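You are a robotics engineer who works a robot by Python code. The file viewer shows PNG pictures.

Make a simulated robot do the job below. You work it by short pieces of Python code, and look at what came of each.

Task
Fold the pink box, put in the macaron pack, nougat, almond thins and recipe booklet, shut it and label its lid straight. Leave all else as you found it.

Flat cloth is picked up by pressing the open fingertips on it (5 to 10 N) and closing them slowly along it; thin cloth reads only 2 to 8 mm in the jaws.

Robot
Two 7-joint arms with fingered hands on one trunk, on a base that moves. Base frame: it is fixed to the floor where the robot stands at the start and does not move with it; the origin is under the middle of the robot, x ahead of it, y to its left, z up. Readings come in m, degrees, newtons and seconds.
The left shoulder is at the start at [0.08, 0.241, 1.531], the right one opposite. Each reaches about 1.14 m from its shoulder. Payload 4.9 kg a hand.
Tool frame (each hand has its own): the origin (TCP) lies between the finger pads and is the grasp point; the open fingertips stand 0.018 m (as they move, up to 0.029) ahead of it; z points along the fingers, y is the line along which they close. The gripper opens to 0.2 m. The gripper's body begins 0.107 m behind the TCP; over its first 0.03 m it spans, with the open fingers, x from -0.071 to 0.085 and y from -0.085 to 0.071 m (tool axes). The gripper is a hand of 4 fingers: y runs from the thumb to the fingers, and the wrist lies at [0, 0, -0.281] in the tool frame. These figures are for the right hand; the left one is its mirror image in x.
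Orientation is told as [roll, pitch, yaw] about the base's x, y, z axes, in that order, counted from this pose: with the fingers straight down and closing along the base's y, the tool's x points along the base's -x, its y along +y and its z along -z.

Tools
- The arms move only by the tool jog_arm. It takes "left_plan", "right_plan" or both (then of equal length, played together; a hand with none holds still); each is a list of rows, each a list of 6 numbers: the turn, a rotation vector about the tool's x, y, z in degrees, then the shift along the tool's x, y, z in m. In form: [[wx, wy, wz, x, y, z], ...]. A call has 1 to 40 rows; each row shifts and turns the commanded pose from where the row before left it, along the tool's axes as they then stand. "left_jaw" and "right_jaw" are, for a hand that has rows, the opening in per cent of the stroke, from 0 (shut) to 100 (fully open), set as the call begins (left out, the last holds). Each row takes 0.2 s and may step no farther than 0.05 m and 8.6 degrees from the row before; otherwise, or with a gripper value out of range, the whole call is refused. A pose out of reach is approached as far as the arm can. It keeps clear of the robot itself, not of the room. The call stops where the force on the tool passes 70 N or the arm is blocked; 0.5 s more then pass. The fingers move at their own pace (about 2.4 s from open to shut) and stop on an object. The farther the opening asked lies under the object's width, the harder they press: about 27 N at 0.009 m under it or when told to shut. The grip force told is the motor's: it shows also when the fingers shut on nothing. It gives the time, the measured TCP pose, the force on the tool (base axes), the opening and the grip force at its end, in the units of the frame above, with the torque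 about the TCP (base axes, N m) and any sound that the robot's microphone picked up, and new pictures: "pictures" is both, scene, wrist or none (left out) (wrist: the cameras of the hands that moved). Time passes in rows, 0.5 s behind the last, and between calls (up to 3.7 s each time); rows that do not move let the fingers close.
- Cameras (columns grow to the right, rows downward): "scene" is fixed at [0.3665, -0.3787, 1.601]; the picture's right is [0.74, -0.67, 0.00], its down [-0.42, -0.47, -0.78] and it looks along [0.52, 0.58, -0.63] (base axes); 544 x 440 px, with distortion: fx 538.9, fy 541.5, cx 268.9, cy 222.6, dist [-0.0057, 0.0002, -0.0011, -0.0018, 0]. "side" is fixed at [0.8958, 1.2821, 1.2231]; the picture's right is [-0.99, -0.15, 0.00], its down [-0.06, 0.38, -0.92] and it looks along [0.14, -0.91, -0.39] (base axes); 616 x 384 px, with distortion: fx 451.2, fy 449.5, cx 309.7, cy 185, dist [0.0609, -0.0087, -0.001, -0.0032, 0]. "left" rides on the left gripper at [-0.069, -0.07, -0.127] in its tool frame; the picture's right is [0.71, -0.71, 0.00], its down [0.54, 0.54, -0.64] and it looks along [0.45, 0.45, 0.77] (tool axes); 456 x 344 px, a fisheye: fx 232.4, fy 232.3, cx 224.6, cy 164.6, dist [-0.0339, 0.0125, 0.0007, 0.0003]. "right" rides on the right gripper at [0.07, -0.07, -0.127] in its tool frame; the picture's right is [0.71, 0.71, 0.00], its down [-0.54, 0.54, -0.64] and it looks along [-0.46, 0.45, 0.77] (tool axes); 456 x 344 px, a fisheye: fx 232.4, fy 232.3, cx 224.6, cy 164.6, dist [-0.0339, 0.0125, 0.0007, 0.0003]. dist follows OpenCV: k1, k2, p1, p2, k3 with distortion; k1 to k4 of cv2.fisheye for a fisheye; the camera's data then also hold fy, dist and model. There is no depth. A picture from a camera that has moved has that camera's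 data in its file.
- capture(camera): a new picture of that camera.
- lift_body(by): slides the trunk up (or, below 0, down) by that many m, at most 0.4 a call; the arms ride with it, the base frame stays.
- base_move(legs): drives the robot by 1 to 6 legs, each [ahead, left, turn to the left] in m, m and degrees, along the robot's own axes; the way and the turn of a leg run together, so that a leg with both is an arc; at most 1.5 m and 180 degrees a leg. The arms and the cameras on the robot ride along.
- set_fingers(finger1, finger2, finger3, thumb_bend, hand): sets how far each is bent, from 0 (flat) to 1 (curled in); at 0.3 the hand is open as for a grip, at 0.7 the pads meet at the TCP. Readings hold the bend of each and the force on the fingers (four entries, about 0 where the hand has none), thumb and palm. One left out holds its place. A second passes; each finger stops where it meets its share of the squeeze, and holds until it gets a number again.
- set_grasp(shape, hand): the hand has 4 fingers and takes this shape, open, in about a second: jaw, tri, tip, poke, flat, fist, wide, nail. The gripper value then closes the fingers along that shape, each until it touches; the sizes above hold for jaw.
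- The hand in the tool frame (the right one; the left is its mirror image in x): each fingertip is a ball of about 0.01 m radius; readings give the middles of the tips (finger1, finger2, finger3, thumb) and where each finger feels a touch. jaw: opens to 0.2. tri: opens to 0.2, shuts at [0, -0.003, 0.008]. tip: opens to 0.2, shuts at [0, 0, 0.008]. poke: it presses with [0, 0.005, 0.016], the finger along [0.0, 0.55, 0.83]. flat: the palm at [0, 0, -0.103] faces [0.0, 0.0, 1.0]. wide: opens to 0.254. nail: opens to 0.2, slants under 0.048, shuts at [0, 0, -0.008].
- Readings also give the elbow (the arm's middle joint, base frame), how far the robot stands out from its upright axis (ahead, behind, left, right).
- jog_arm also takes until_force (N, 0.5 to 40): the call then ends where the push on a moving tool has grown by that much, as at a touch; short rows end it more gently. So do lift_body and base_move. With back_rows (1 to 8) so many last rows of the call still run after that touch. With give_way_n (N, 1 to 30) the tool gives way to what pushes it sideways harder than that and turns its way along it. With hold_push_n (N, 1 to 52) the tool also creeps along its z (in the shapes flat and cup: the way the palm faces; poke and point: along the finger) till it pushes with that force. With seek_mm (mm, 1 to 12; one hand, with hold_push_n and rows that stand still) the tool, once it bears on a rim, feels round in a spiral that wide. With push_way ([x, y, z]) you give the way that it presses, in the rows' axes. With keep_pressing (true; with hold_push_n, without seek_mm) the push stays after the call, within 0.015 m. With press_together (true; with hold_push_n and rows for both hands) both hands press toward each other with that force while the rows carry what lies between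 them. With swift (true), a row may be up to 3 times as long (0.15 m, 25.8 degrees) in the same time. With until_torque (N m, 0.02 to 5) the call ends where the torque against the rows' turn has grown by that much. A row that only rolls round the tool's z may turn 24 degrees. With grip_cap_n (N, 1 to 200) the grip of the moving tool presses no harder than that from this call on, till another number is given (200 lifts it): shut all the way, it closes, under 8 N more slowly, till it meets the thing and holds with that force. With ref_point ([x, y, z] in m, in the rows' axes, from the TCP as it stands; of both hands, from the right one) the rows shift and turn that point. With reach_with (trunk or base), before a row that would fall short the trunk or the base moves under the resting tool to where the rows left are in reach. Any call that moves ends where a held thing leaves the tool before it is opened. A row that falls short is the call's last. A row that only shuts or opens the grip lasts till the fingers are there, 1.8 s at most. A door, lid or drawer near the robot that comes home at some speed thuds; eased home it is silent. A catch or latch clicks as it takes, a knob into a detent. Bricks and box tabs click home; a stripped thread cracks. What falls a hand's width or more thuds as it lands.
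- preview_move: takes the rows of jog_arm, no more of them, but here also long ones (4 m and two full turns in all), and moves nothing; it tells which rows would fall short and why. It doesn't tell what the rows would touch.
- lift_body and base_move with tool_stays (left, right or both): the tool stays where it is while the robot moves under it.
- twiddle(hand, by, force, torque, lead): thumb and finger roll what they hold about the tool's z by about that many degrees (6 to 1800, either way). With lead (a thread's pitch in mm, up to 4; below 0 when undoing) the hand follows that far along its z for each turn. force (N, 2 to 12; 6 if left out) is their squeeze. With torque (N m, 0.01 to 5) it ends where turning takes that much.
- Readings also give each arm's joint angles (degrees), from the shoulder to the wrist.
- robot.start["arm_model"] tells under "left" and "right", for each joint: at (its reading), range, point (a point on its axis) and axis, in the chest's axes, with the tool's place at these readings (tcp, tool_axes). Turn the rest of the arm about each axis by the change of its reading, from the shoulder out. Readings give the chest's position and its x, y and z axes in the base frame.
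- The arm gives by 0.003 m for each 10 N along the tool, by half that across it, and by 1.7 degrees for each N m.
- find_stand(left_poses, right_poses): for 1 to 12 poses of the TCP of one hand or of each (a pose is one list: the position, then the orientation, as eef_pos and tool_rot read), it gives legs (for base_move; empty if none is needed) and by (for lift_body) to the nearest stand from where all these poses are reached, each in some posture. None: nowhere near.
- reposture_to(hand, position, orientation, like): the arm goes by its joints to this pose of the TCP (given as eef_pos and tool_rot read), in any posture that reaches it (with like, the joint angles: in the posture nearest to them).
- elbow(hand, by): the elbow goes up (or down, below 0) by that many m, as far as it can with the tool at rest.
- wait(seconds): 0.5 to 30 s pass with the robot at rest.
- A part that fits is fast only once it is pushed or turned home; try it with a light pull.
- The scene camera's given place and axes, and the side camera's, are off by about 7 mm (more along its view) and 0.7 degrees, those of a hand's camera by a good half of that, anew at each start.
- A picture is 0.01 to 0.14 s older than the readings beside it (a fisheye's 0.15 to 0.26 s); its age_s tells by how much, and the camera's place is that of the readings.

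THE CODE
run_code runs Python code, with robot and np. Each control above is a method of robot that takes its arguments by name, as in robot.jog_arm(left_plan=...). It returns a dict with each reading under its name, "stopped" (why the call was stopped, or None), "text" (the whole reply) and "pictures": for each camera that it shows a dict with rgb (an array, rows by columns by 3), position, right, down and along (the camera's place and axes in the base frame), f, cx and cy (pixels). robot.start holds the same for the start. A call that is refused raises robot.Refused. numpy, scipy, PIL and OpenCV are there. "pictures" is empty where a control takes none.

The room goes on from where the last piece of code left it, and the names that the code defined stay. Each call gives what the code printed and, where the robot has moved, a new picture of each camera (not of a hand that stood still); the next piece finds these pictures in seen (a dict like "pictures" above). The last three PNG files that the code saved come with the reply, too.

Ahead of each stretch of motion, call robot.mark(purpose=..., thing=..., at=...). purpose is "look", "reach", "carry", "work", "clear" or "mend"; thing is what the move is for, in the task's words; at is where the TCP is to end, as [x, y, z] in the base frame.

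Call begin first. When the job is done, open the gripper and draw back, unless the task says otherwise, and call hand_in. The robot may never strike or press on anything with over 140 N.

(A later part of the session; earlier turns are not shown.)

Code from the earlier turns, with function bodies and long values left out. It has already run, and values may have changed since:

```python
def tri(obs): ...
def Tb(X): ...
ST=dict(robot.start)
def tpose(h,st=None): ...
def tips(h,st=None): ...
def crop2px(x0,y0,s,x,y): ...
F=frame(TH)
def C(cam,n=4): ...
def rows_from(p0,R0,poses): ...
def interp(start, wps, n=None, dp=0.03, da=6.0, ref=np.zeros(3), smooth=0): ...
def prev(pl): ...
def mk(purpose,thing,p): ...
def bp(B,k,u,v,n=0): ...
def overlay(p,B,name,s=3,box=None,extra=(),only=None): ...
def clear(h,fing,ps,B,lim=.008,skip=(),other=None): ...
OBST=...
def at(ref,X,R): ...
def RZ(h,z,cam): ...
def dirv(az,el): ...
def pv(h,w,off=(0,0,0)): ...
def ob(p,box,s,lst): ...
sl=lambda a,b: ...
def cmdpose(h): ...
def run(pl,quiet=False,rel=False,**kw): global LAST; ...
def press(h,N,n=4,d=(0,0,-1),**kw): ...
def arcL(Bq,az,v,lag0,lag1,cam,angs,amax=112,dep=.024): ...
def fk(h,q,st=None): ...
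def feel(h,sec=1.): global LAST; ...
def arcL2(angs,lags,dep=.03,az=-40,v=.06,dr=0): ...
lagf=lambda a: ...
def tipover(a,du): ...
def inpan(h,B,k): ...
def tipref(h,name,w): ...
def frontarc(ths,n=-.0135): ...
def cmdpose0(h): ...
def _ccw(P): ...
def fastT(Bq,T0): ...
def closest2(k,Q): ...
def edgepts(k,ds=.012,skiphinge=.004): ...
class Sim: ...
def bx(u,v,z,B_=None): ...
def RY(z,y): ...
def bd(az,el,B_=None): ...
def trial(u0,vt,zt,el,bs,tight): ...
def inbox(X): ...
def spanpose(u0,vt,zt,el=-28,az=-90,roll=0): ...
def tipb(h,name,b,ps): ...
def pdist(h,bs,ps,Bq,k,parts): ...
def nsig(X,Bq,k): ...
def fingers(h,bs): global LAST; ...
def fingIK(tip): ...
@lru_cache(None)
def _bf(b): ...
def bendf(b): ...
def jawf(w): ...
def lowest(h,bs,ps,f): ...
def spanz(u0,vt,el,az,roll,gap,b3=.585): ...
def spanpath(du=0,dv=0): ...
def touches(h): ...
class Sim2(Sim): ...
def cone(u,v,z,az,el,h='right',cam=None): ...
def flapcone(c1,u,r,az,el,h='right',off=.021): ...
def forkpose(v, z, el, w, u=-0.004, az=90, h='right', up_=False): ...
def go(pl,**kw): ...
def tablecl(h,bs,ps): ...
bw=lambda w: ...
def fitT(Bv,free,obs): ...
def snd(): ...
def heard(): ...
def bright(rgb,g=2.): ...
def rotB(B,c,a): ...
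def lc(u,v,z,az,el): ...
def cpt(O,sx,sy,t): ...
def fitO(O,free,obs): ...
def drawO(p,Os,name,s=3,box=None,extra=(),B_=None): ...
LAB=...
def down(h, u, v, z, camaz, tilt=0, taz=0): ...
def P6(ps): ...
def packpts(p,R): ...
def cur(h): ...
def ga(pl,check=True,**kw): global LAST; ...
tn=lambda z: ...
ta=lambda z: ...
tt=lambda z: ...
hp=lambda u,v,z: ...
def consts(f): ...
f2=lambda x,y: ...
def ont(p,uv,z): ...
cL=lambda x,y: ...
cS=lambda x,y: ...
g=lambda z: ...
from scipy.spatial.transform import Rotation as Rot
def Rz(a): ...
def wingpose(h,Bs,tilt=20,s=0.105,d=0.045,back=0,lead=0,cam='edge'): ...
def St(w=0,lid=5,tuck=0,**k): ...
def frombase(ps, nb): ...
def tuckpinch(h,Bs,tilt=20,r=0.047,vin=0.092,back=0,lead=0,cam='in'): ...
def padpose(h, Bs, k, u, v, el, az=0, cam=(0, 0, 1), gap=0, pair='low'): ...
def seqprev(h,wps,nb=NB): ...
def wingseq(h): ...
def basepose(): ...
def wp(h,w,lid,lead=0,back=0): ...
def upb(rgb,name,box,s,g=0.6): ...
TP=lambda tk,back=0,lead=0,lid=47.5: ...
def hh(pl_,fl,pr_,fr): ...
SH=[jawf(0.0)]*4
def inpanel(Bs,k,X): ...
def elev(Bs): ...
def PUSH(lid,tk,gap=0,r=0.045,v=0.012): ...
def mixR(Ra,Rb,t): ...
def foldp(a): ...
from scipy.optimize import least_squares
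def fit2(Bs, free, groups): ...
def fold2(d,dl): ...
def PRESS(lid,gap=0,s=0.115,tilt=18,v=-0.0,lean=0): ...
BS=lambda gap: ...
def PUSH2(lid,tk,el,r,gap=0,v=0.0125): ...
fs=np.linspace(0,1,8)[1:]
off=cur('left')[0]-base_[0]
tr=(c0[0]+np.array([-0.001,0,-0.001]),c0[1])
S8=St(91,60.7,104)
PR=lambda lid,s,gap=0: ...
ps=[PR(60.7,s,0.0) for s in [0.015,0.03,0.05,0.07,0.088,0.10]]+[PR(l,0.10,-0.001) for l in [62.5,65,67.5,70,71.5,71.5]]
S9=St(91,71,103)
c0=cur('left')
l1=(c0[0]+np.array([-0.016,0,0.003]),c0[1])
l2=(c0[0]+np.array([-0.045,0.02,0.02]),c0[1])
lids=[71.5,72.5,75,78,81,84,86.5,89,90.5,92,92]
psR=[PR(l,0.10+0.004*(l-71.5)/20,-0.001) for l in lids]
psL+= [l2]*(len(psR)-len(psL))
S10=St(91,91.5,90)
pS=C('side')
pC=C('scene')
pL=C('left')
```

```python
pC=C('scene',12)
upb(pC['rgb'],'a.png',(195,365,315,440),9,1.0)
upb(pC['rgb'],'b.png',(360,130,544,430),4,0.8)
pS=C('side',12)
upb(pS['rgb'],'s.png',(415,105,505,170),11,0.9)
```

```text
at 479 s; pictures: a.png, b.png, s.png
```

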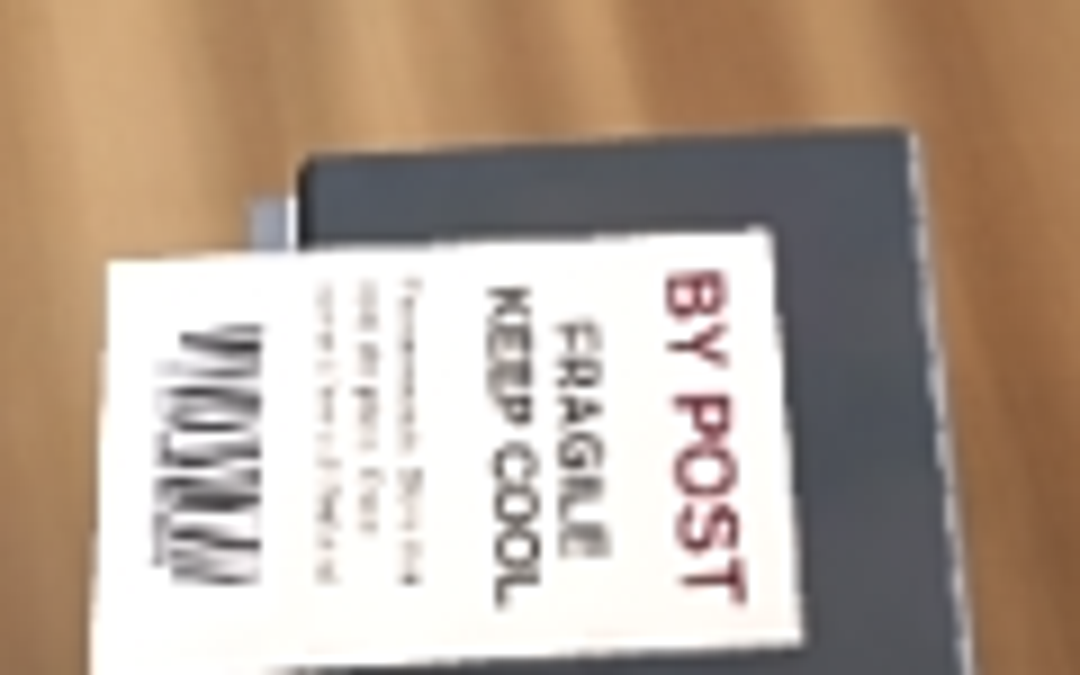

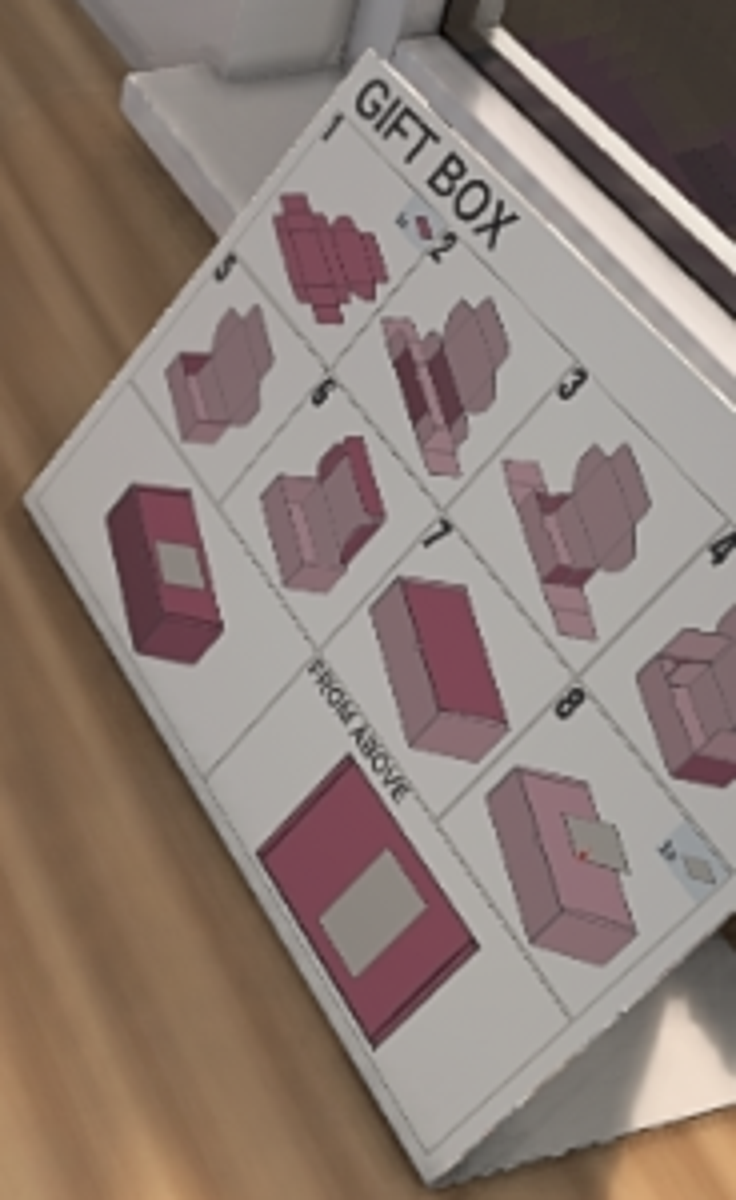

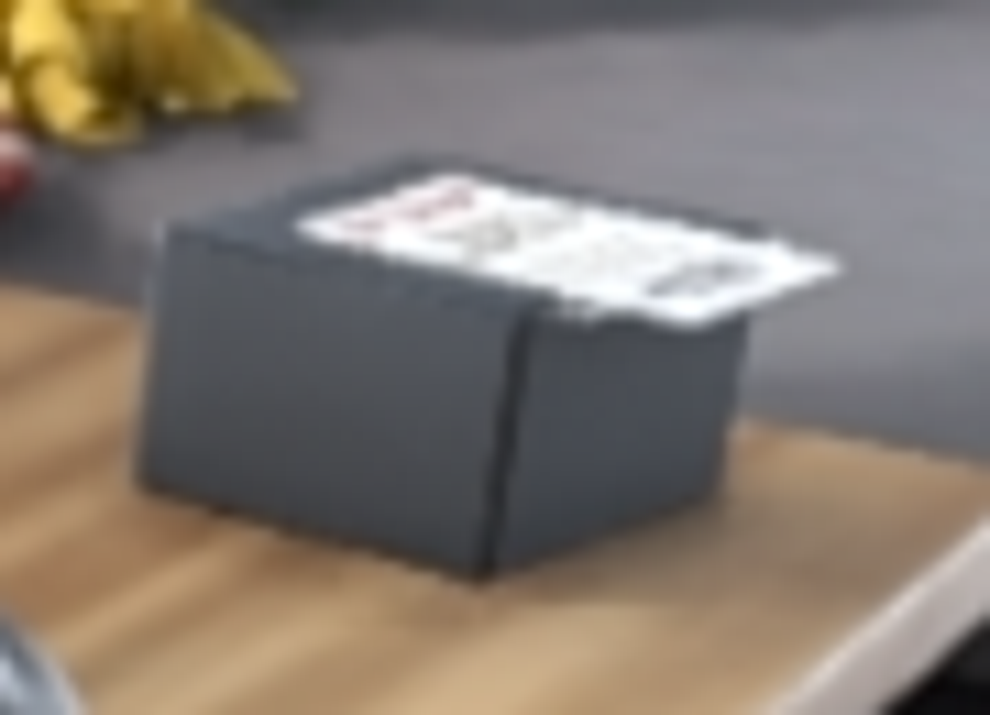

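```python
cC=lambda x,y:crop2px(195,365,9,x,y); cS=lambda x,y:crop2px(415,105,11,x,y)
prs={'farL':((770,230),(295,226)),'farR':((803,643),(452,172)),'nearL':((108,262),(690,326))}
for k,(a,b) in prs.items():
    X=tri([(pC,cC(*a)),(pS,cS(*b))]); X=X[0] if isinstance(X,tuple) else X
    print(k,Tb(X),ont(pC,cC(*a),0.075))
print('plate',ont(pC,cC(250,225),0.074),'body',ont(pC,cC(298,200),0.074),'edge',ont(pC,cC(92,660),0.075))
def labpose(h,ins=0.013,back=0,el=5,cam=(0,0,1),dz=0):
    a=np.array([np.cos(np.radians(LAB['yaw'])),np.sin(np.radians(LAB['yaw'])),0])
    X=np.array([LAB['u'],LAB['v'],LAB['h']+dz])-a*(LAB['a']/2-ins)-a*back
    return at((0,0,0.008),X,RZ(h,dirv(LAB['yaw'],-el),cam))
for el in [0,5,10]:
    print(el,clear('right',[jawf(0.036)]*4,labpose('right',el=el),S10,lim=0.02))
def placepose(tilt,dz=0,cam=(0,0,1),ins=0.013,du=0,dv=0):
    far=bp(S10,'lid',0.157+0.02,-0.018)+np.array([du,dv,0.002+dz]); z=bd(0,-tilt,S10)
    return at((0,0,0.008),far-z*(LAB['a']-ins),RZ('right',z,cam))
for t in [22,25,28]:
    print(t,np.round(placepose(t)[0],3),clear('right',[jawf(0.004)]*4,placepose(t),S10,lim=0.02),clear('right',[jawf(0.02)]*4,placepose(t),S10,lim=0.008))
c0=tpose('right')
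for nb in [basepose(),(-0.74,-0.04,0)]:
  for cam in [(0,0,1),(0,-1,0)]:
    w=[(c0[0]+np.array([-0.02,-0.05,0.05]),c0[1]),labpose('right',back=0.05,cam=cam),labpose('right',cam=cam),labpose('right',cam=cam,dz=0.06,back=0.02),placepose(26,0.03,cam),placepose(26,0,cam)]
    print(nb,cam,seqprev('right',w,nb))
```

```text
farL [-0.018  -0.5938  0.0744] [-0.0171 -0.5936  0.075 ]
farR [-0.0319 -0.6686  0.0755] [-0.0311 -0.668   0.075 ]
nearL [-0.1293 -0.5704  0.072 ] [-0.1287 -0.5721  0.075 ]
plate [-0.1038 -0.5702  0.074 ] body [-0.0948 -0.5674  0.074 ] edge [-0.1422 -0.6432  0.075 ]
0 ['f20-table 17', 'f21-table 17', 'f30-table 17', 'f31-table 17', 'f11-disp 14', 'f12-disp 1', 'f21-disp -10', 'f22-disp -16', 'f30-disp 10', 'f31-disp -16', 'f32-disp -16', 'th1-disp 13', 'th2-disp 1']
5 ['f11-disp 15', 'f12-disp 1', 'f21-disp -7', 'f22-disp -16', 'f30-disp 14', 'f31-disp -16', 'f32-disp -16', 'th1-disp 14', 'th2-disp 1']
10 ['f11-disp 16', 'f12-disp 0', 'f21-disp -5', 'f22-disp -16', 'f30-disp 17', 'f31-disp -16', 'f32-disp -16', 'th1-disp 16', 'th2-disp 0']
22 [ 0.056 -0.057  0.122] ['f20-front(out) 18', 'f21-front(out) 16', 'f30-front(out) 18', 'f31-front(out) 16', 'f21-lid(out) 13', 'f22-lid(out) 13', 'f31-lid(out) 13', 'f32-lid(out) 13', 'f21-tuck(in) 13', 'f22-tuck(in) 17', 'f31-tuck(in) 13', 'f32-tuck(in) 17'] ['f21-lid(out) 7', 'f22-lid(out) 7', 'f31-lid(out) 7', 'f32-lid(out) 7', 'f21-tuck(out) 7', 'f31-tuck(out) 7']
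25 [ 0.058 -0.057  0.128] ['f21-lid(out) 19', 'f22-lid(out) 19', 'f31-lid(out) 19', 'f32-lid(out) 19', 'f21-tuck(in) 20', 'f31-tuck(in) 20'] []
28 [ 0.061 -0.057  0.133] [] []
(np.float64(-0.6432973817601926), np.float64(-0.0335617838598165), 0.40000000000000213) (0, 0, 1) (10, 'right hand would fall short: row 3, 4, 5, 6, 7, 8, 9, 10 (row 3: joint 3, 5 at its end (1 is at the shoulder); short by 0.097 m and 20.0 degrees; another posture of the arm reaches the last pose; with reach_with the robot looks for a place from which the rows are in reach)')
(np.float64(-0.6432973817601926), np.float64(-0.0335617838598165), 0.40000000000000213) (0, -1, 0) (10, 'right hand would fall short: row 3, 4, 5, 6, 7, 8, 9, 10 (row 3: joint 5 at its end (1 is at the shoulder); short by 0.165 m and 25.0 degrees; another posture of the arm reaches the last pose; with reach_with the robot looks for a place from which the rows are in reach)')
(-0.74, -0.04, 0) (0, 0, 1) (10, 'right hand would fall short: row 3, 4, 5, 6, 7, 8, 9, 10 (row 3: joint 3, 5 at its end (1 is at the shoulder); short by 0.067 m and 14.0 degrees; another posture of the arm reaches the last pose; with reach_with the robot looks for a place from which the rows are in reach)')
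(-0.74, -0.04, 0) (0, -1, 0) (10, 'right hand would fall short: row 3, 4, 5, 6, 7, 8, 9, 10 (row 3: joint 5 at its end (1 is at the shoulder); short by 0.13 m and 21.0 degrees; another posture of the arm reaches the last pose; with reach_with the robot looks for a place from which the rows are in reach)')
at 479 s; pictures: scene, side
```

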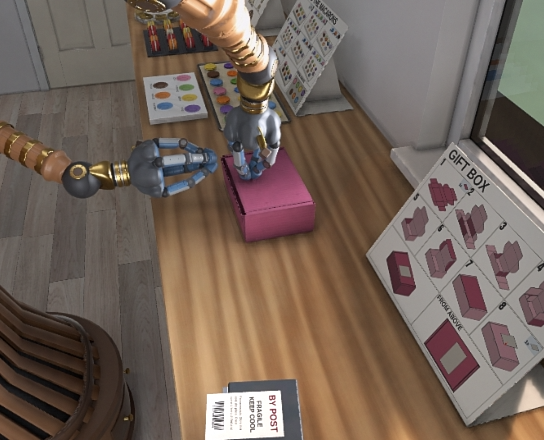

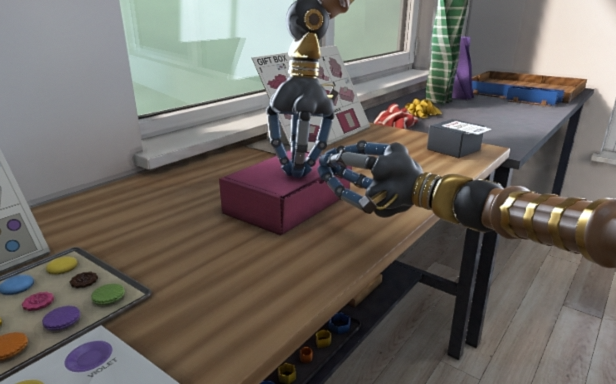

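```python
AM=robot.start['arm_model']['right']
print({k:np.round(AM[k],3).tolist() for k in ['at','range','point','axis','tcp']})
def FK(q,h='right',st=None):
    st=st or ST; A=robot.start['arm_model'][h]
    R=np.eye(3); t=np.zeros(3); pts=[]
    for i in range(7):
        p=np.array(A['point'][i]); Q=Rot.from_rotvec(np.array(A['axis'][i])*np.radians(q[i]-A['at'][i])).as_matrix()
        pts.append(R@p+t); t=t+R@(p-Q@p); R=R@Q
    CA=np.array(st['chest axes']).T; cp=np.array(st['chest position'])
    X=Tb(cp+CA@(R@np.array(A['tcp'])+t)); RR=F@CA@R@np.array(A['tool_axes']).T
    return (X,RR),[Tb(cp+CA@p) for p in pts]
q0=np.array(ST['right_joint angles']); (X,RR),pts=FK(q0)
print(X,tpose('right')[0],np.round(RR-tpose('right')[1],3),np.round(pts,3))
lo,hi=np.array(AM['range']).T
def IK(ps,qs,wt=0.02,mg=6):
    def r(q):
        (X,RR),_=FK(q); return np.r_[(X-ps[0])*1000,np.degrees(Rot.from_matrix(RR.T@ps[1]).as_rotvec())*3,wt*(q-qs)]
    s=least_squares(r,np.clip(qs,lo+mg+.1,hi-mg-.1),bounds=(lo+mg,hi-mg)); return s.x,np.linalg.norm(s.fun[:6])
for cam in [(0,0,1),(0,-1,0),(0,1,0)]:
    for seed in [q0,np.array([52,47,-126,102,-29,-69,58.]),np.array([52,47,-126,102,-29,-69,-100.]),np.array([-10,10,0,90,0,40,0.]),np.array([-10,10,0,90,0,40,120.]),np.array([30,30,-60,90,60,60,-60.])]:
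        q,e=IK(labpose('right',cam=cam),seed)
        if e<3: print(cam,np.round(q),round(e,1),'dist',np.round(np.abs(q-q0).sum()),np.round(FK(q)[1][3],2))
```

```text
{'at': [46.28, 29.65, -68.64, 95.78, 28.47, -105.34, -62.27], 'range': [[-107.0, 107.0], [-66.0, 124.0], [-147.0, 147.0], [2.0, 147.0], [-164.0, 164.0], [-115.0, 115.0], [-172.0, 172.0]], 'point': [[0.074, -0.241, 0.111], [0.074, -0.241, 0.0], [0.121, -0.289, -0.116], [0.266, -0.384, -0.38], [0.396, -0.337, -0.379], [0.635, -0.211, -0.304], [0.636, -0.211, -0.374]], 'axis': [[0.004, 0.0, -1.0], [-0.723, -0.691, -0.003], [0.345, -0.358, -0.868], [0.294, -0.837, 0.462], [0.852, 0.449, 0.27], [0.465, -0.885, 0.003], [0.006, -0.0, -1.0]], 'tcp': [0.637, -0.211, -0.584]}
[ 0.0553 -0.0218  0.1046] [ 0.0573 -0.0219  0.1016] [[ 0.    -0.001  0.003]
 [-0.    -0.     0.001]
 [-0.003 -0.001  0.   ]] [[-0.56  -0.274  0.84 ]
 [-0.56  -0.274  0.73 ]
 [-0.431 -0.303  0.709]
 [-0.126 -0.336  0.636]
 [-0.039 -0.264  0.555]
 [ 0.065 -0.07   0.381]
 [ 0.063 -0.058  0.312]]
(0, 0, 1) [-52. -43.  42.  81.  47.  33. 125.] 0.0 dist 528.0 [-0.71 -0.51  0.38]
(0, 0, 1) [-36. -33.  46.  81.   7.  26. 152.] 0.0 dist 500.0 [-0.72 -0.43  0.34]
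(0, 0, 1) [-65. -50.  36.  81.  70.  44. 114.] 0.1 dist 544.0 [-0.67 -0.58  0.42]
(0, -1, 0) [  3. -17.  39.  81. -56.  37. -77.] 0.0 dist 489.0 [-0.66 -0.29  0.29]
(0, -1, 0) [ 46. -12.  11.  81. -75.  48. -69.] 0.0 dist 450.0 [-0.6  -0.24  0.28]
(0, 1, 0) [-41. -36.  46.  81.  20.  27.  52.] 0.0 dist 515.0 [-0.72 -0.45  0.35]
(0, 1, 0) [-14. -22.  45.  81. -39.  31.  94.] 0.0 dist 370.0 [-0.69 -0.34  0.3 ]
(0, 1, 0) [-59. -47.  39.  81.  60.  39.  27.] 0.0 dist 592.0 [-0.69 -0.55  0.4 ]
at 479 s; pictures: none, as the robot has not moved
```

```python
c0=tpose('right')
up0=(c0[0]+np.array([-0.01,-0.02,0.05]),c0[1])
qa,_=IK(up0,q0)
def short_(t): return t.split('\n')[0][:170]
for cam,seed in [((0,0,1),[-36,-33,46,81,7,26,152]),((0,-1,0),[3,-17,39,81,-56,37,-77]),((0,1,0),[-14,-22,45,81,-39,31,94])]:
    tg=labpose('right',back=0.06,cam=cam,el=10,dz=0.02)
    qb,e=IK(tg,np.array(seed,float))
    path=[FK(qa+(qb-qa)*f)[0] for f in np.linspace(0,1,16)[1:]]
    print(cam,np.round(qb),np.round([p[0] for p in path[::2]],2).tolist())
    print(short_(prev({'right':[up0]+path+[labpose('right',cam=cam)]})))
```

```text
(0, 0, 1) [-28. -41.  39.  93.   8.  19. 153.] [[-0.03, 0.12, 0.18], [-0.16, 0.34, 0.32], [-0.17, 0.41, 0.47], [-0.09, 0.36, 0.53], [0.01, 0.22, 0.45], [0.03, 0.0, 0.27], [-0.05, -0.28, 0.12], [-0.19, -0.6, 0.1]]
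every row is in reach
(0, -1, 0) [  1. -28.  37.  93. -59.  30. -68.] [[-0.0, 0.09, 0.17], [-0.06, 0.27, 0.29], [-0.04, 0.33, 0.43], [0.04, 0.26, 0.5], [0.13, 0.11, 0.46], [0.14, -0.11, 0.33], [0.03, -0.36, 0.18], [-0.19, -0.6, 0.1]]
every row is in reach
(0, 1, 0) [-12. -33.  39.  93. -39.  23.  98.] [[-0.01, 0.1, 0.18], [-0.1, 0.3, 0.3], [-0.09, 0.37, 0.45], [-0.01, 0.31, 0.51], [0.08, 0.16, 0.46], [0.1, -0.06, 0.31], [0.01, -0.32, 0.15], [-0.19, -0.6, 0.1]]
every row is in reach
at 479 s; pictures: scene, side
```

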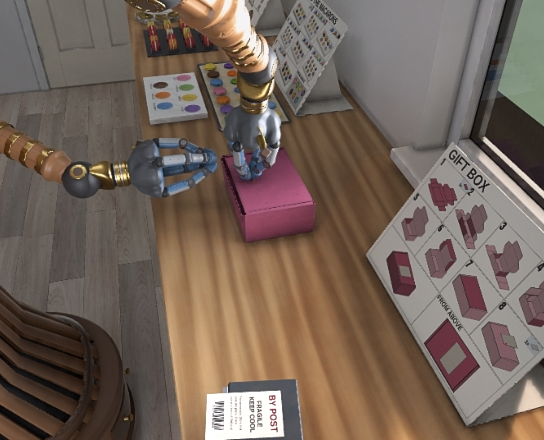

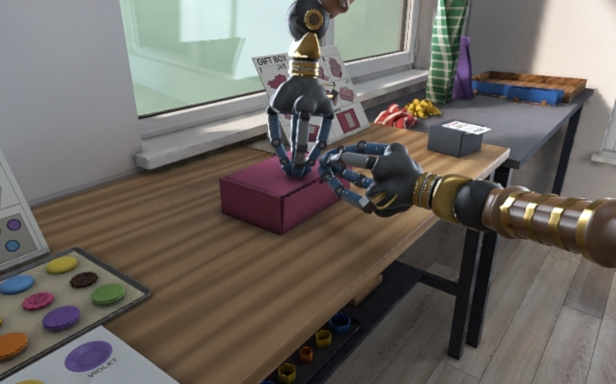

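```python
import itertools,time
t0=time.time(); okl=[]
def pvpath(h,wps,dp=0.12,da=20):
    ps=[]; s=tpose(h)
    for q in wps: ps+=interp(s,[q],dp=dp,da=da); s=q
    return prev({h:ps[:40]}),len(ps)
for cam in [(0,0,1),(0,-1,0),(0,1,0),(0,0,-1)]:
    pre=labpose('right',back=0.05,cam=cam,el=10,dz=0.01); g=labpose('right',cam=cam,el=8)
    for mp in [(0.03,-0.2,0.16),(0.05,-0.35,0.2),(-0.05,-0.3,0.25)]:
        for az,el in [(0,10),(30,15),(-30,15),(0,40)]:
            m=(np.array(mp),RZ('right',dirv(az,-el),cam))
            t,n=pvpath('right',[up0,m,pre,g])
            if t.startswith('every'): okl.append((cam,mp,az,el,n)); print('OK',cam,mp,az,el,n)
    print(cam,short_(t),time.time()-t0)
```

```text
(0, 0, 1) right hand would fall short: row 7, 8, 9, 10, 11, 12 (row 7: joint 3, 5 at its end (1 is at the shoulder); short by 0.051 m and 18.0 degrees; another posture of the arm r 11.677289009094238
OK (0, -1, 0) (0.03, -0.2, 0.16) 30 15 10
OK (0, -1, 0) (0.05, -0.35, 0.2) 30 15 9
OK (0, -1, 0) (-0.05, -0.3, 0.25) 30 15 10
(0, -1, 0) right hand would fall short: row 4, 5, 6, 7, 8, 9 (row 4: joint 5 at its end (1 is at the shoulder); short by 0.07 m and 13.0 degrees; another posture of the arm reaches  20.79818868637085
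OK (0, 1, 0) (0.03, -0.2, 0.16) 0 10 15
OK (0, 1, 0) (0.03, -0.2, 0.16) 30 15 14
OK (0, 1, 0) (0.05, -0.35, 0.2) 0 10 14
OK (0, 1, 0) (0.05, -0.35, 0.2) 30 15 13
OK (0, 1, 0) (-0.05, -0.3, 0.25) 0 10 15
OK (0, 1, 0) (-0.05, -0.3, 0.25) 30 15 14
(0, 1, 0) right hand would fall short: row 10 (row 10: joint 5, 7 at its end (1 is at the shoulder); short by 0.026 m and 17.0 degrees; another posture of the arm reaches the last  35.46132016181946
OK (0, 0, -1) (0.03, -0.2, 0.16) 30 15 11
OK (0, 0, -1) (0.05, -0.35, 0.2) 0 10 11
OK (0, 0, -1) (0.05, -0.35, 0.2) 30 15 10
OK (0, 0, -1) (-0.05, -0.3, 0.25) 30 15 11
(0, 0, -1) right hand would fall short: row 5, 6, 7, 8, 9, 10, 11 (row 5: joint 5 at its end (1 is at the shoulder); short by 0.009 m and 3.0 degrees; another posture of the arm rea 44.310853719711304
at 479 s; pictures: scene, side
```

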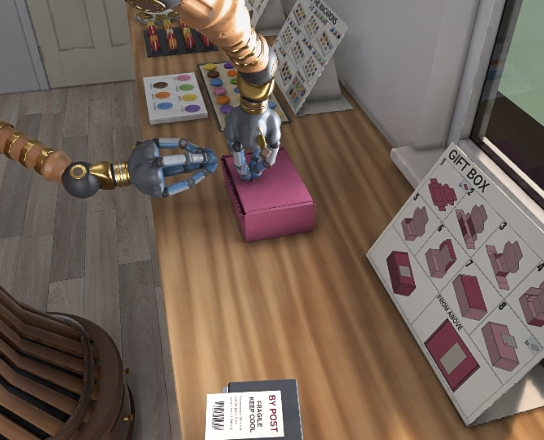

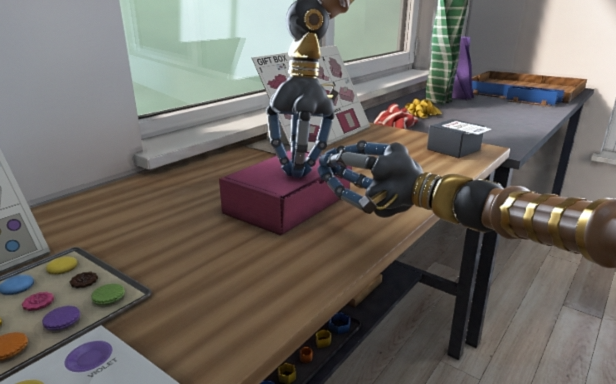

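```python
cam=(0,-1,0); EL=7
LAB.update(u=-0.0800,v=-0.6203)
pre=labpose('right',back=0.045,cam=cam,el=EL); g=labpose('right',cam=cam,el=EL)
up0=(c0[0]+np.array([-0.005,-0.015,0.035]),c0[1])
for azm in [30,25,35]:
    m=(np.array([0.02,-0.27,0.17]),RZ('right',dirv(azm,-15),cam))
    m2=(np.array([-0.15,-0.52,0.125]),RZ('right',dirv(0,-10),cam))
    ps=interp(cur('right'),[up0,m,m2,labpose('right',back=0.065,cam=cam,el=EL,dz=0.008),pre],n=28,smooth=1)
    rest=[g,labpose('right',cam=cam,el=EL,dz=0.05,back=0.01)]+interp(labpose('right',cam=cam,el=EL,dz=0.05),[placepose(25,0.04,cam)],n=6)+[placepose(25,0,cam)]
    print(azm,short_(prev({'right':ps+rest})))
m=(np.array([0.02,-0.27,0.17]),RZ('right',dirv(30,-15),cam))
ps=interp(cur('right'),[up0,m,m2,labpose('right',back=0.065,cam=cam,el=EL,dz=0.008),pre],n=28,smooth=1)
rows=rows_from(*cur('right'),ps); print(np.max([np.linalg.norm(r[:3]) for r in rows]),np.max([np.linalg.norm(r[3:]) for r in rows]))
for p in ps: print(np.round(p[0],3),clear('right',[jawf(0.036)]*4,p,S10,lim=0.015),hh(tpose('left'),SH,p,[jawf(0.036)]*4)[0])
print(OBST)
```

```text
30 every row is in reach
25 right hand would fall short: row 15, 16, 17, 18, 19, 20, 21, 22, 23, 24, 25, 26, 27, 28, 29, 30, 31, 32 (row 15: joint 1, 5 at its end (1 is at the shoulder); short by 0.
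35 every row is in reach
6.075066839894014 0.030375334199470035
[ 0.056 -0.035  0.124] [] 28
[ 0.051 -0.05   0.137] [] 25
[ 0.048 -0.068  0.141] [] 27
[ 0.045 -0.087  0.144] [] 34
[ 0.043 -0.105  0.146] [] 43
[ 0.04  -0.123  0.149] [] 54
[ 0.038 -0.142  0.152] [] 68
[ 0.035 -0.16   0.154] [] 83
[ 0.033 -0.179  0.157] [] 99
[ 0.03  -0.197  0.16 ] [] 117
[ 0.028 -0.215  0.162] [] 136
[ 0.025 -0.234  0.165] [] 155
[ 0.022 -0.252  0.167] [] 174
[ 0.016 -0.272  0.168] [] 191
[ 0.002 -0.296  0.165] [] 203
[-0.014 -0.321  0.161] [] 218
[-0.031 -0.345  0.156] [] 235
[-0.048 -0.37   0.152] [] 253
[-0.065 -0.395  0.147] [] 273
[-0.082 -0.42   0.143] [] 293
[-0.099 -0.445  0.139] [] 315
[-0.116 -0.47   0.134] [] 338
[-0.133 -0.495  0.13 ] [] 361
[-0.149 -0.519  0.123] ['f11-disp 12', 'f12-disp 10'] 382
[-0.163 -0.543  0.113] ['f12-disp 8'] 401
[-0.177 -0.567  0.1  ] ['f22-disp 14'] 418
[-0.183 -0.588  0.088] [] 432
[-0.175 -0.602  0.076] ['f22-disp 10', 'f32-disp 10'] 444
{'disp': ((-0.14, -0.71, 0), (0.015, -0.555, 0.078)), 'tray': ((0.04, 0.33, 0), (0.28, 0.8, 0.022)), 'white': ((-0.16, 0.42, 0), (0.03, 0.7, 0.025))}
at 479 s; pictures: scene, side
```

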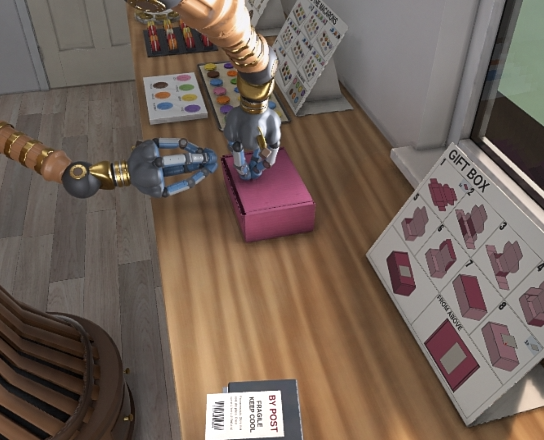

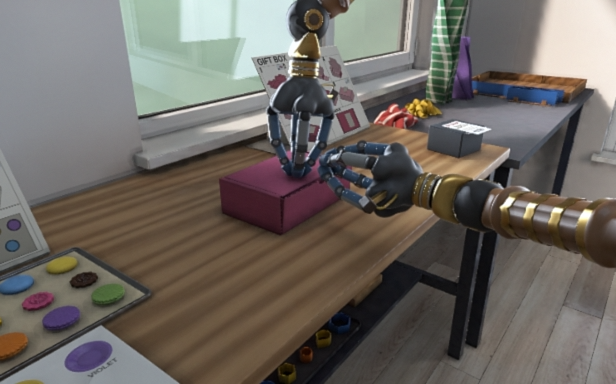

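```python
m=(np.array([0.02,-0.27,0.17]),RZ('right',dirv(37,-15),cam))
m2=(np.array([-0.17,-0.52,0.13]),RZ('right',dirv(2,-10),cam))
psR=interp(cur('right'),[up0,m,m2,labpose('right',back=0.07,cam=cam,el=EL,dz=0.008),pre],n=27,smooth=1)+[pre]
LW=down('left',0.10,0.11,0.17,90,25,-70)
psL=interp(cur('left'),[(np.array([-0.04,0.06,0.17]),mixR(cur('left')[1],LW[1],0.25)),LW],n=20,smooth=1); psL+=[LW]*(len(psR)-len(psL))
print(min(hh(a,SH,b,[jawf(0.036)]*4)[0] for a,b in zip(psL,psR)),[clear('left',SH,a,S10,lim=0.015) for a in psL[:20:2]])
t=prev({'left':psL+[LW]*9,'right':psR+rest}); print(short_(t))
if t.startswith('every'):
    mk('reach','label',g[0])
    ga({'left':psL,'right':psR},right_jaw=18)
    pS=C('side');pC=C('scene');pR=C('right')
    drawO(pR,[LAB],'right.png',s=2)
    upb(pC['rgb'],'a.png',(205,135,330,250),7,0.9)
    upb(pS['rgb'],'b.png',(210,130,360,240),7,0.7)
```

```text
26 [[], [], [], [], [], [], [], [], [], []]
every row is in reach
t 489.0 left p [0.0997 0.1123 0.1767] err [ 0.9 -0.8 -0.6] 0.1 F [ 0.  -0.2  0.8] w 0.0001 ff [0.0, 0.0, 0.0, 0.1, 0.0, 0.0] q [-14.9, 24.7, 22.6, 85.9, 15.6, -102.3, -139.3]
t 489.0 right p [-0.1753 -0.6045  0.0763] err [-0.2 -2.3  0.3] 0.3 F [-0.2 -0.  -0.9] w 0.0355 ff [0.1, 0.0, 0.0, 0.0, 0.0, 0.0] q [76.1, -15.2, -4.9, 86.0, -88.1, 59.7, -64.7]
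at 489 s; pictures: scene, right, left, side, right.png, a.png, b.png
```

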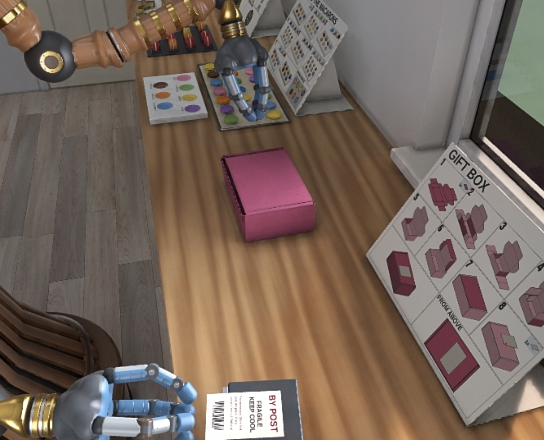

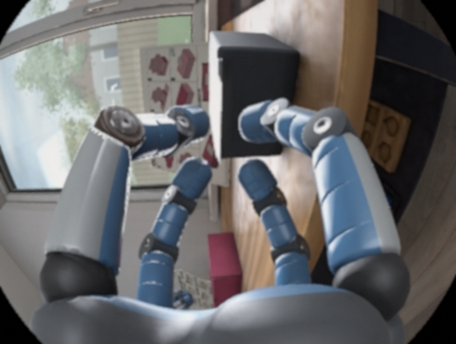

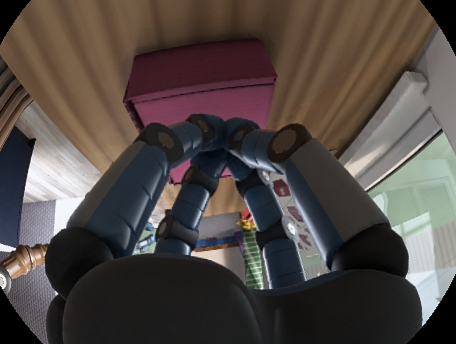

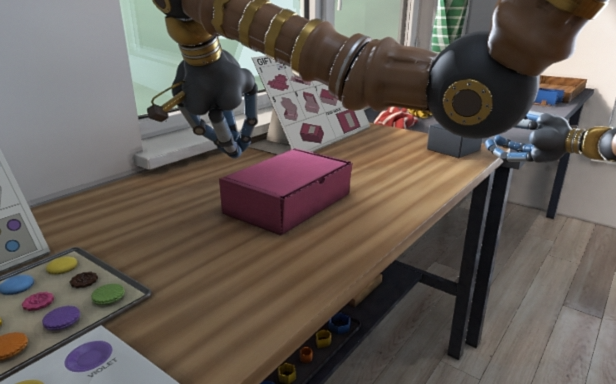

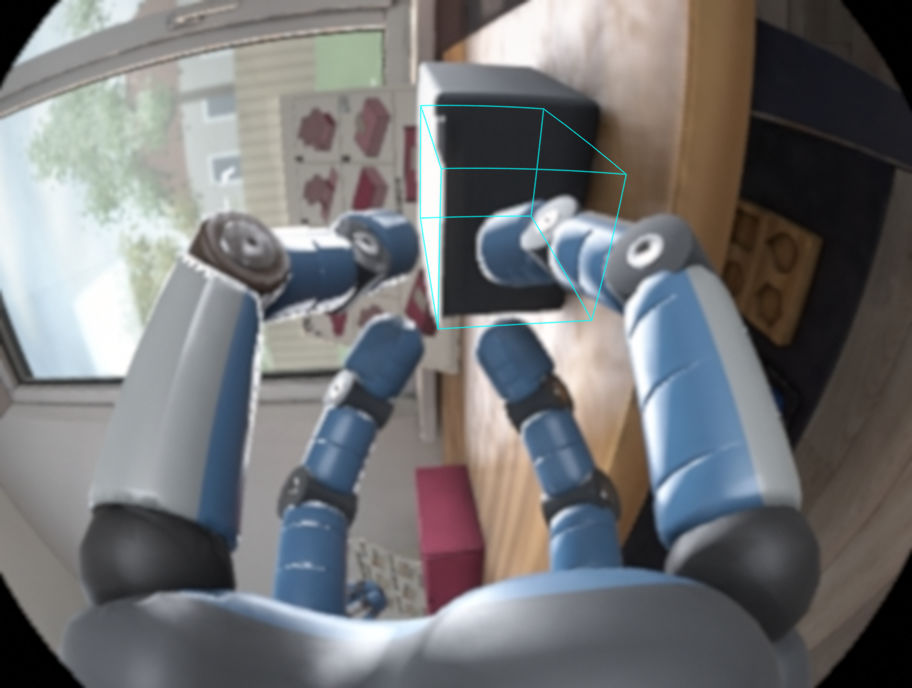

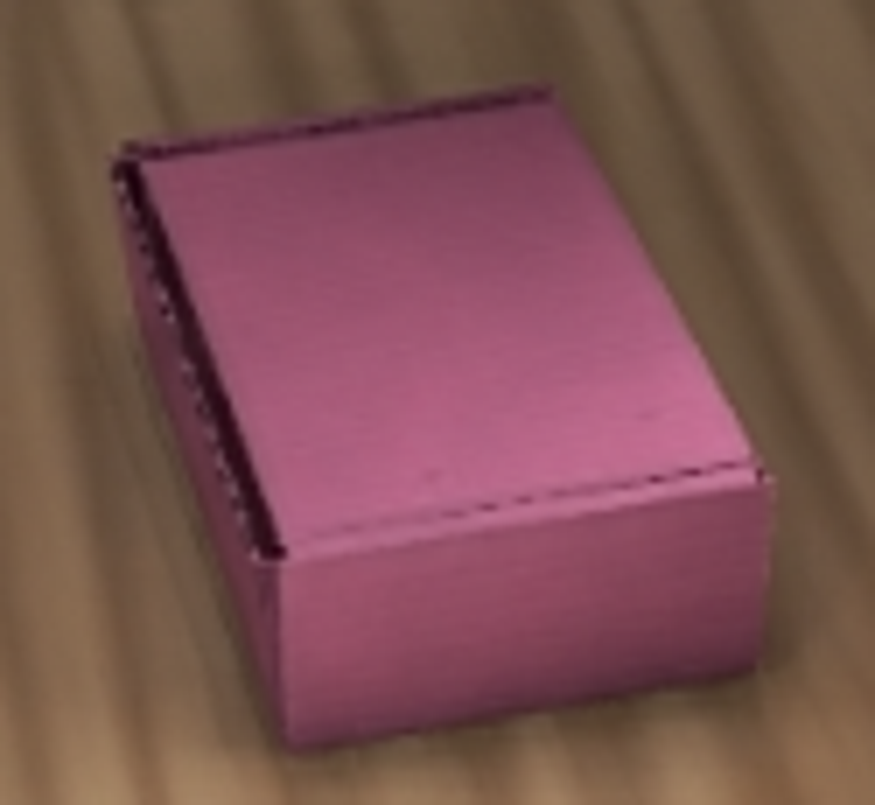

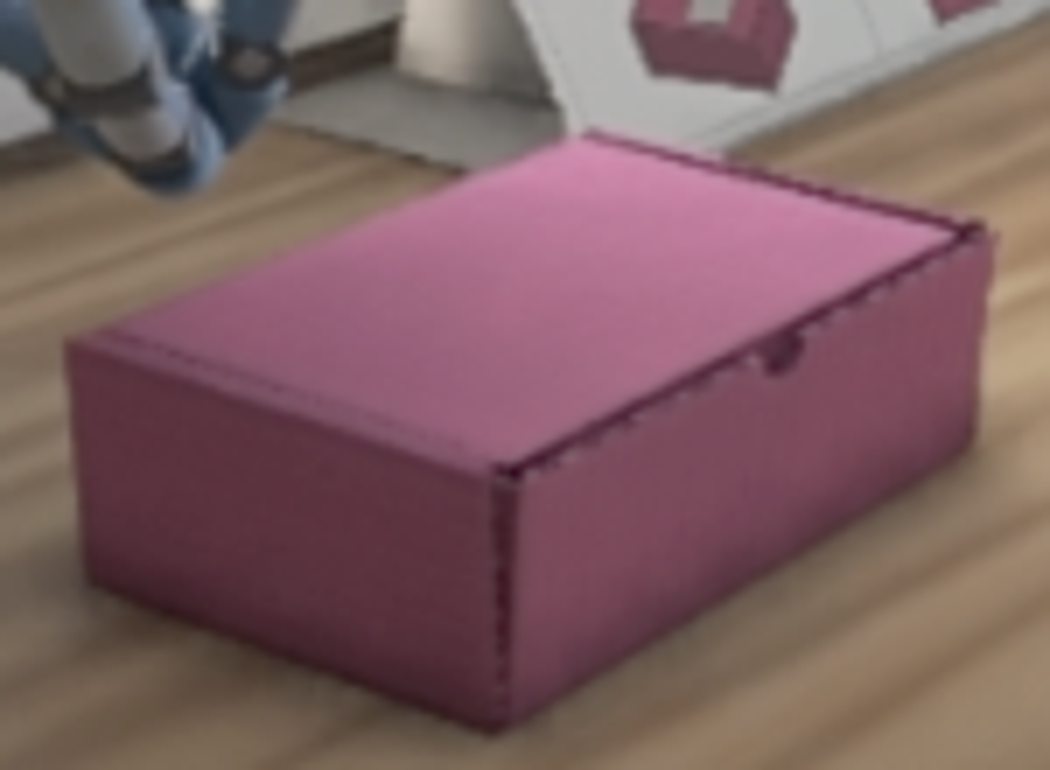

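```python
g=labpose('right',ins=0.012,cam=cam,el=5,dz=-0.0005)
ga({'right':interp(cur('right'),[g],n=5)+[g]},until_force=3)
pR=C('right'); pC=C('scene')
upb(pR['rgb'],'right.png',(160,30,300,200),6,1.0)
upb(pC['rgb'],'a.png',(150,350,315,440),6,1.0)
X=Tb(np.array(tips('right'))); print(X)
```

```text
t 491.4 right p [-0.1327 -0.6119  0.0747] err [-0.9 -1.5 -0.5] 0.4 F [-0.   0.7 -0.1] w 0.0355 ff [0.0, 0.0, 0.1, 0.1, 0.0, 0.1] q [77.0, -11.8, -10.5, 81.2, -83.7, 55.9, -67.6]
[[-0.1304 -0.6327  0.0548]
 [-0.1225 -0.5937  0.0542]
 [-0.1198 -0.5951  0.093 ]
 [-0.1272 -0.6328  0.0937]]
at 491 s; pictures: scene, right, side, right.png, a.png
```

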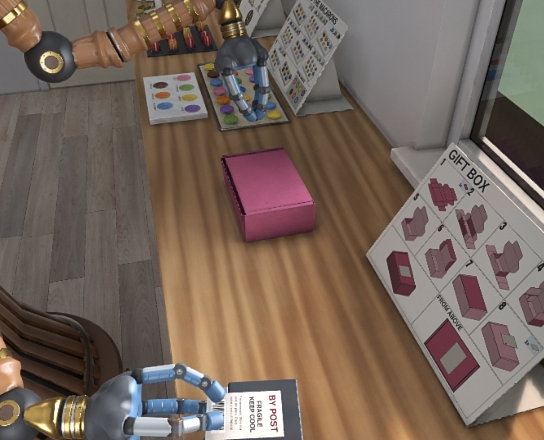

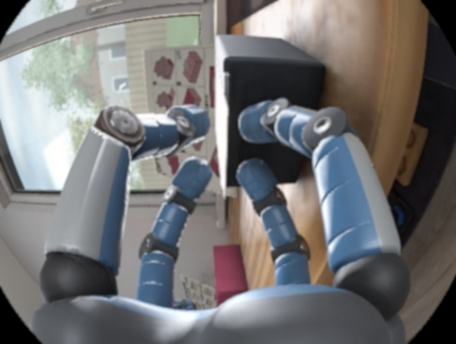

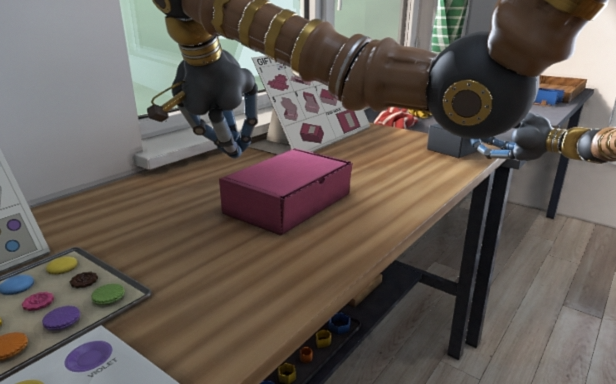

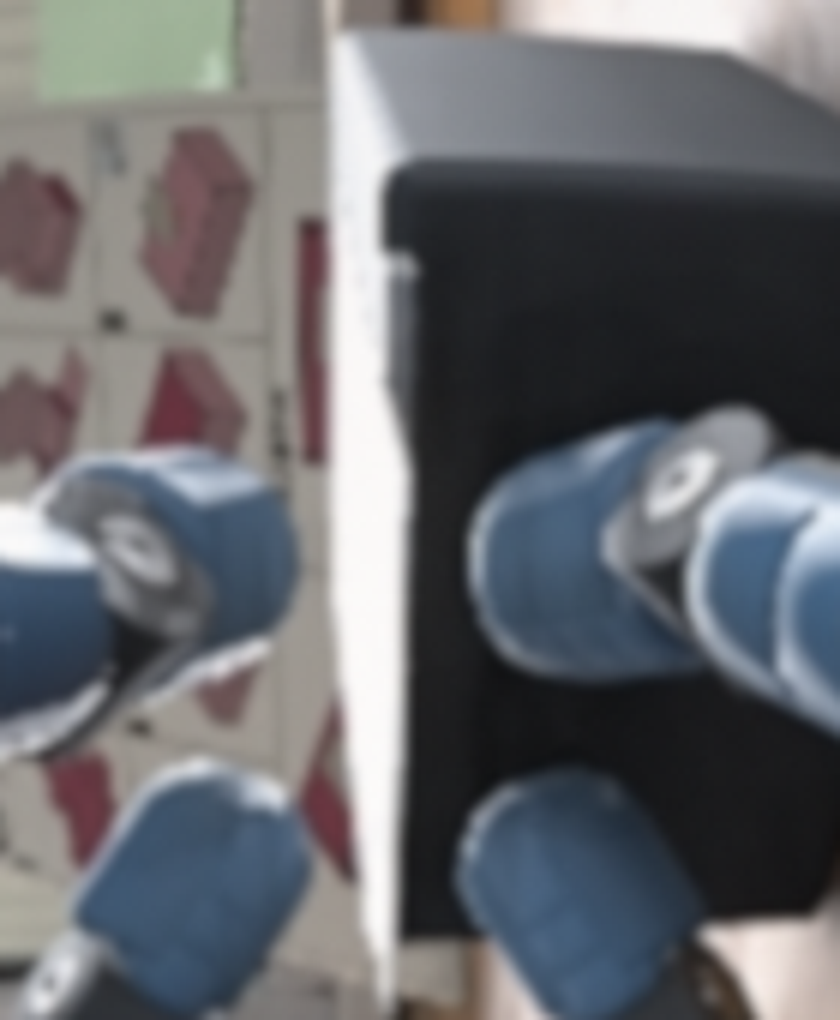

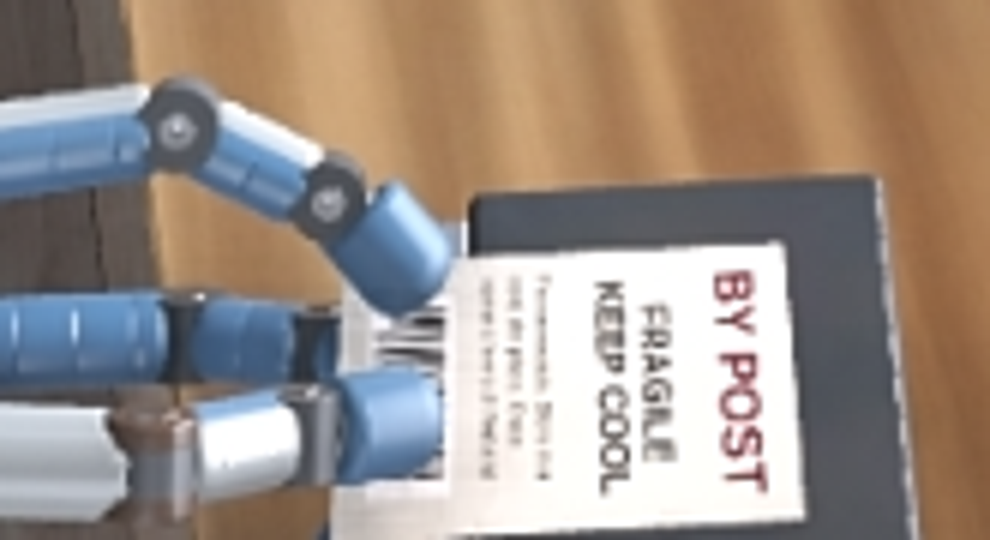

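```python
ga({'right':[g]*6},right_jaw=0)
pR=C('right'); pC=C('scene')
upb(pR['rgb'],'right.png',(160,30,300,200),6,1.0)
upb(pC['rgb'],'a.png',(150,350,315,440),6,1.0)
X=Tb(np.array(tips('right'))); print(X,ST['right_finger_force'])
```

```text
t 494.0 right p [-0.1326 -0.6134  0.0754] err [-0.8 -2.9  0.2] 0.4 F [ 0.  -0.7  0.2] w 0.0033 ff [27.7, 27.8, 25.1, 0.0, 24.9, 0.0] q [76.9, -11.8, -10.5, 81.2, -83.8, 55.8, -67.5]
[[-0.1264 -0.6219  0.068 ]
 [-0.1238 -0.6088  0.0689]
 [-0.123  -0.609   0.0818]
 [-0.1259 -0.6225  0.0835]] 26.9
at 494 s; pictures: scene, right, side, right.png, a.png
```

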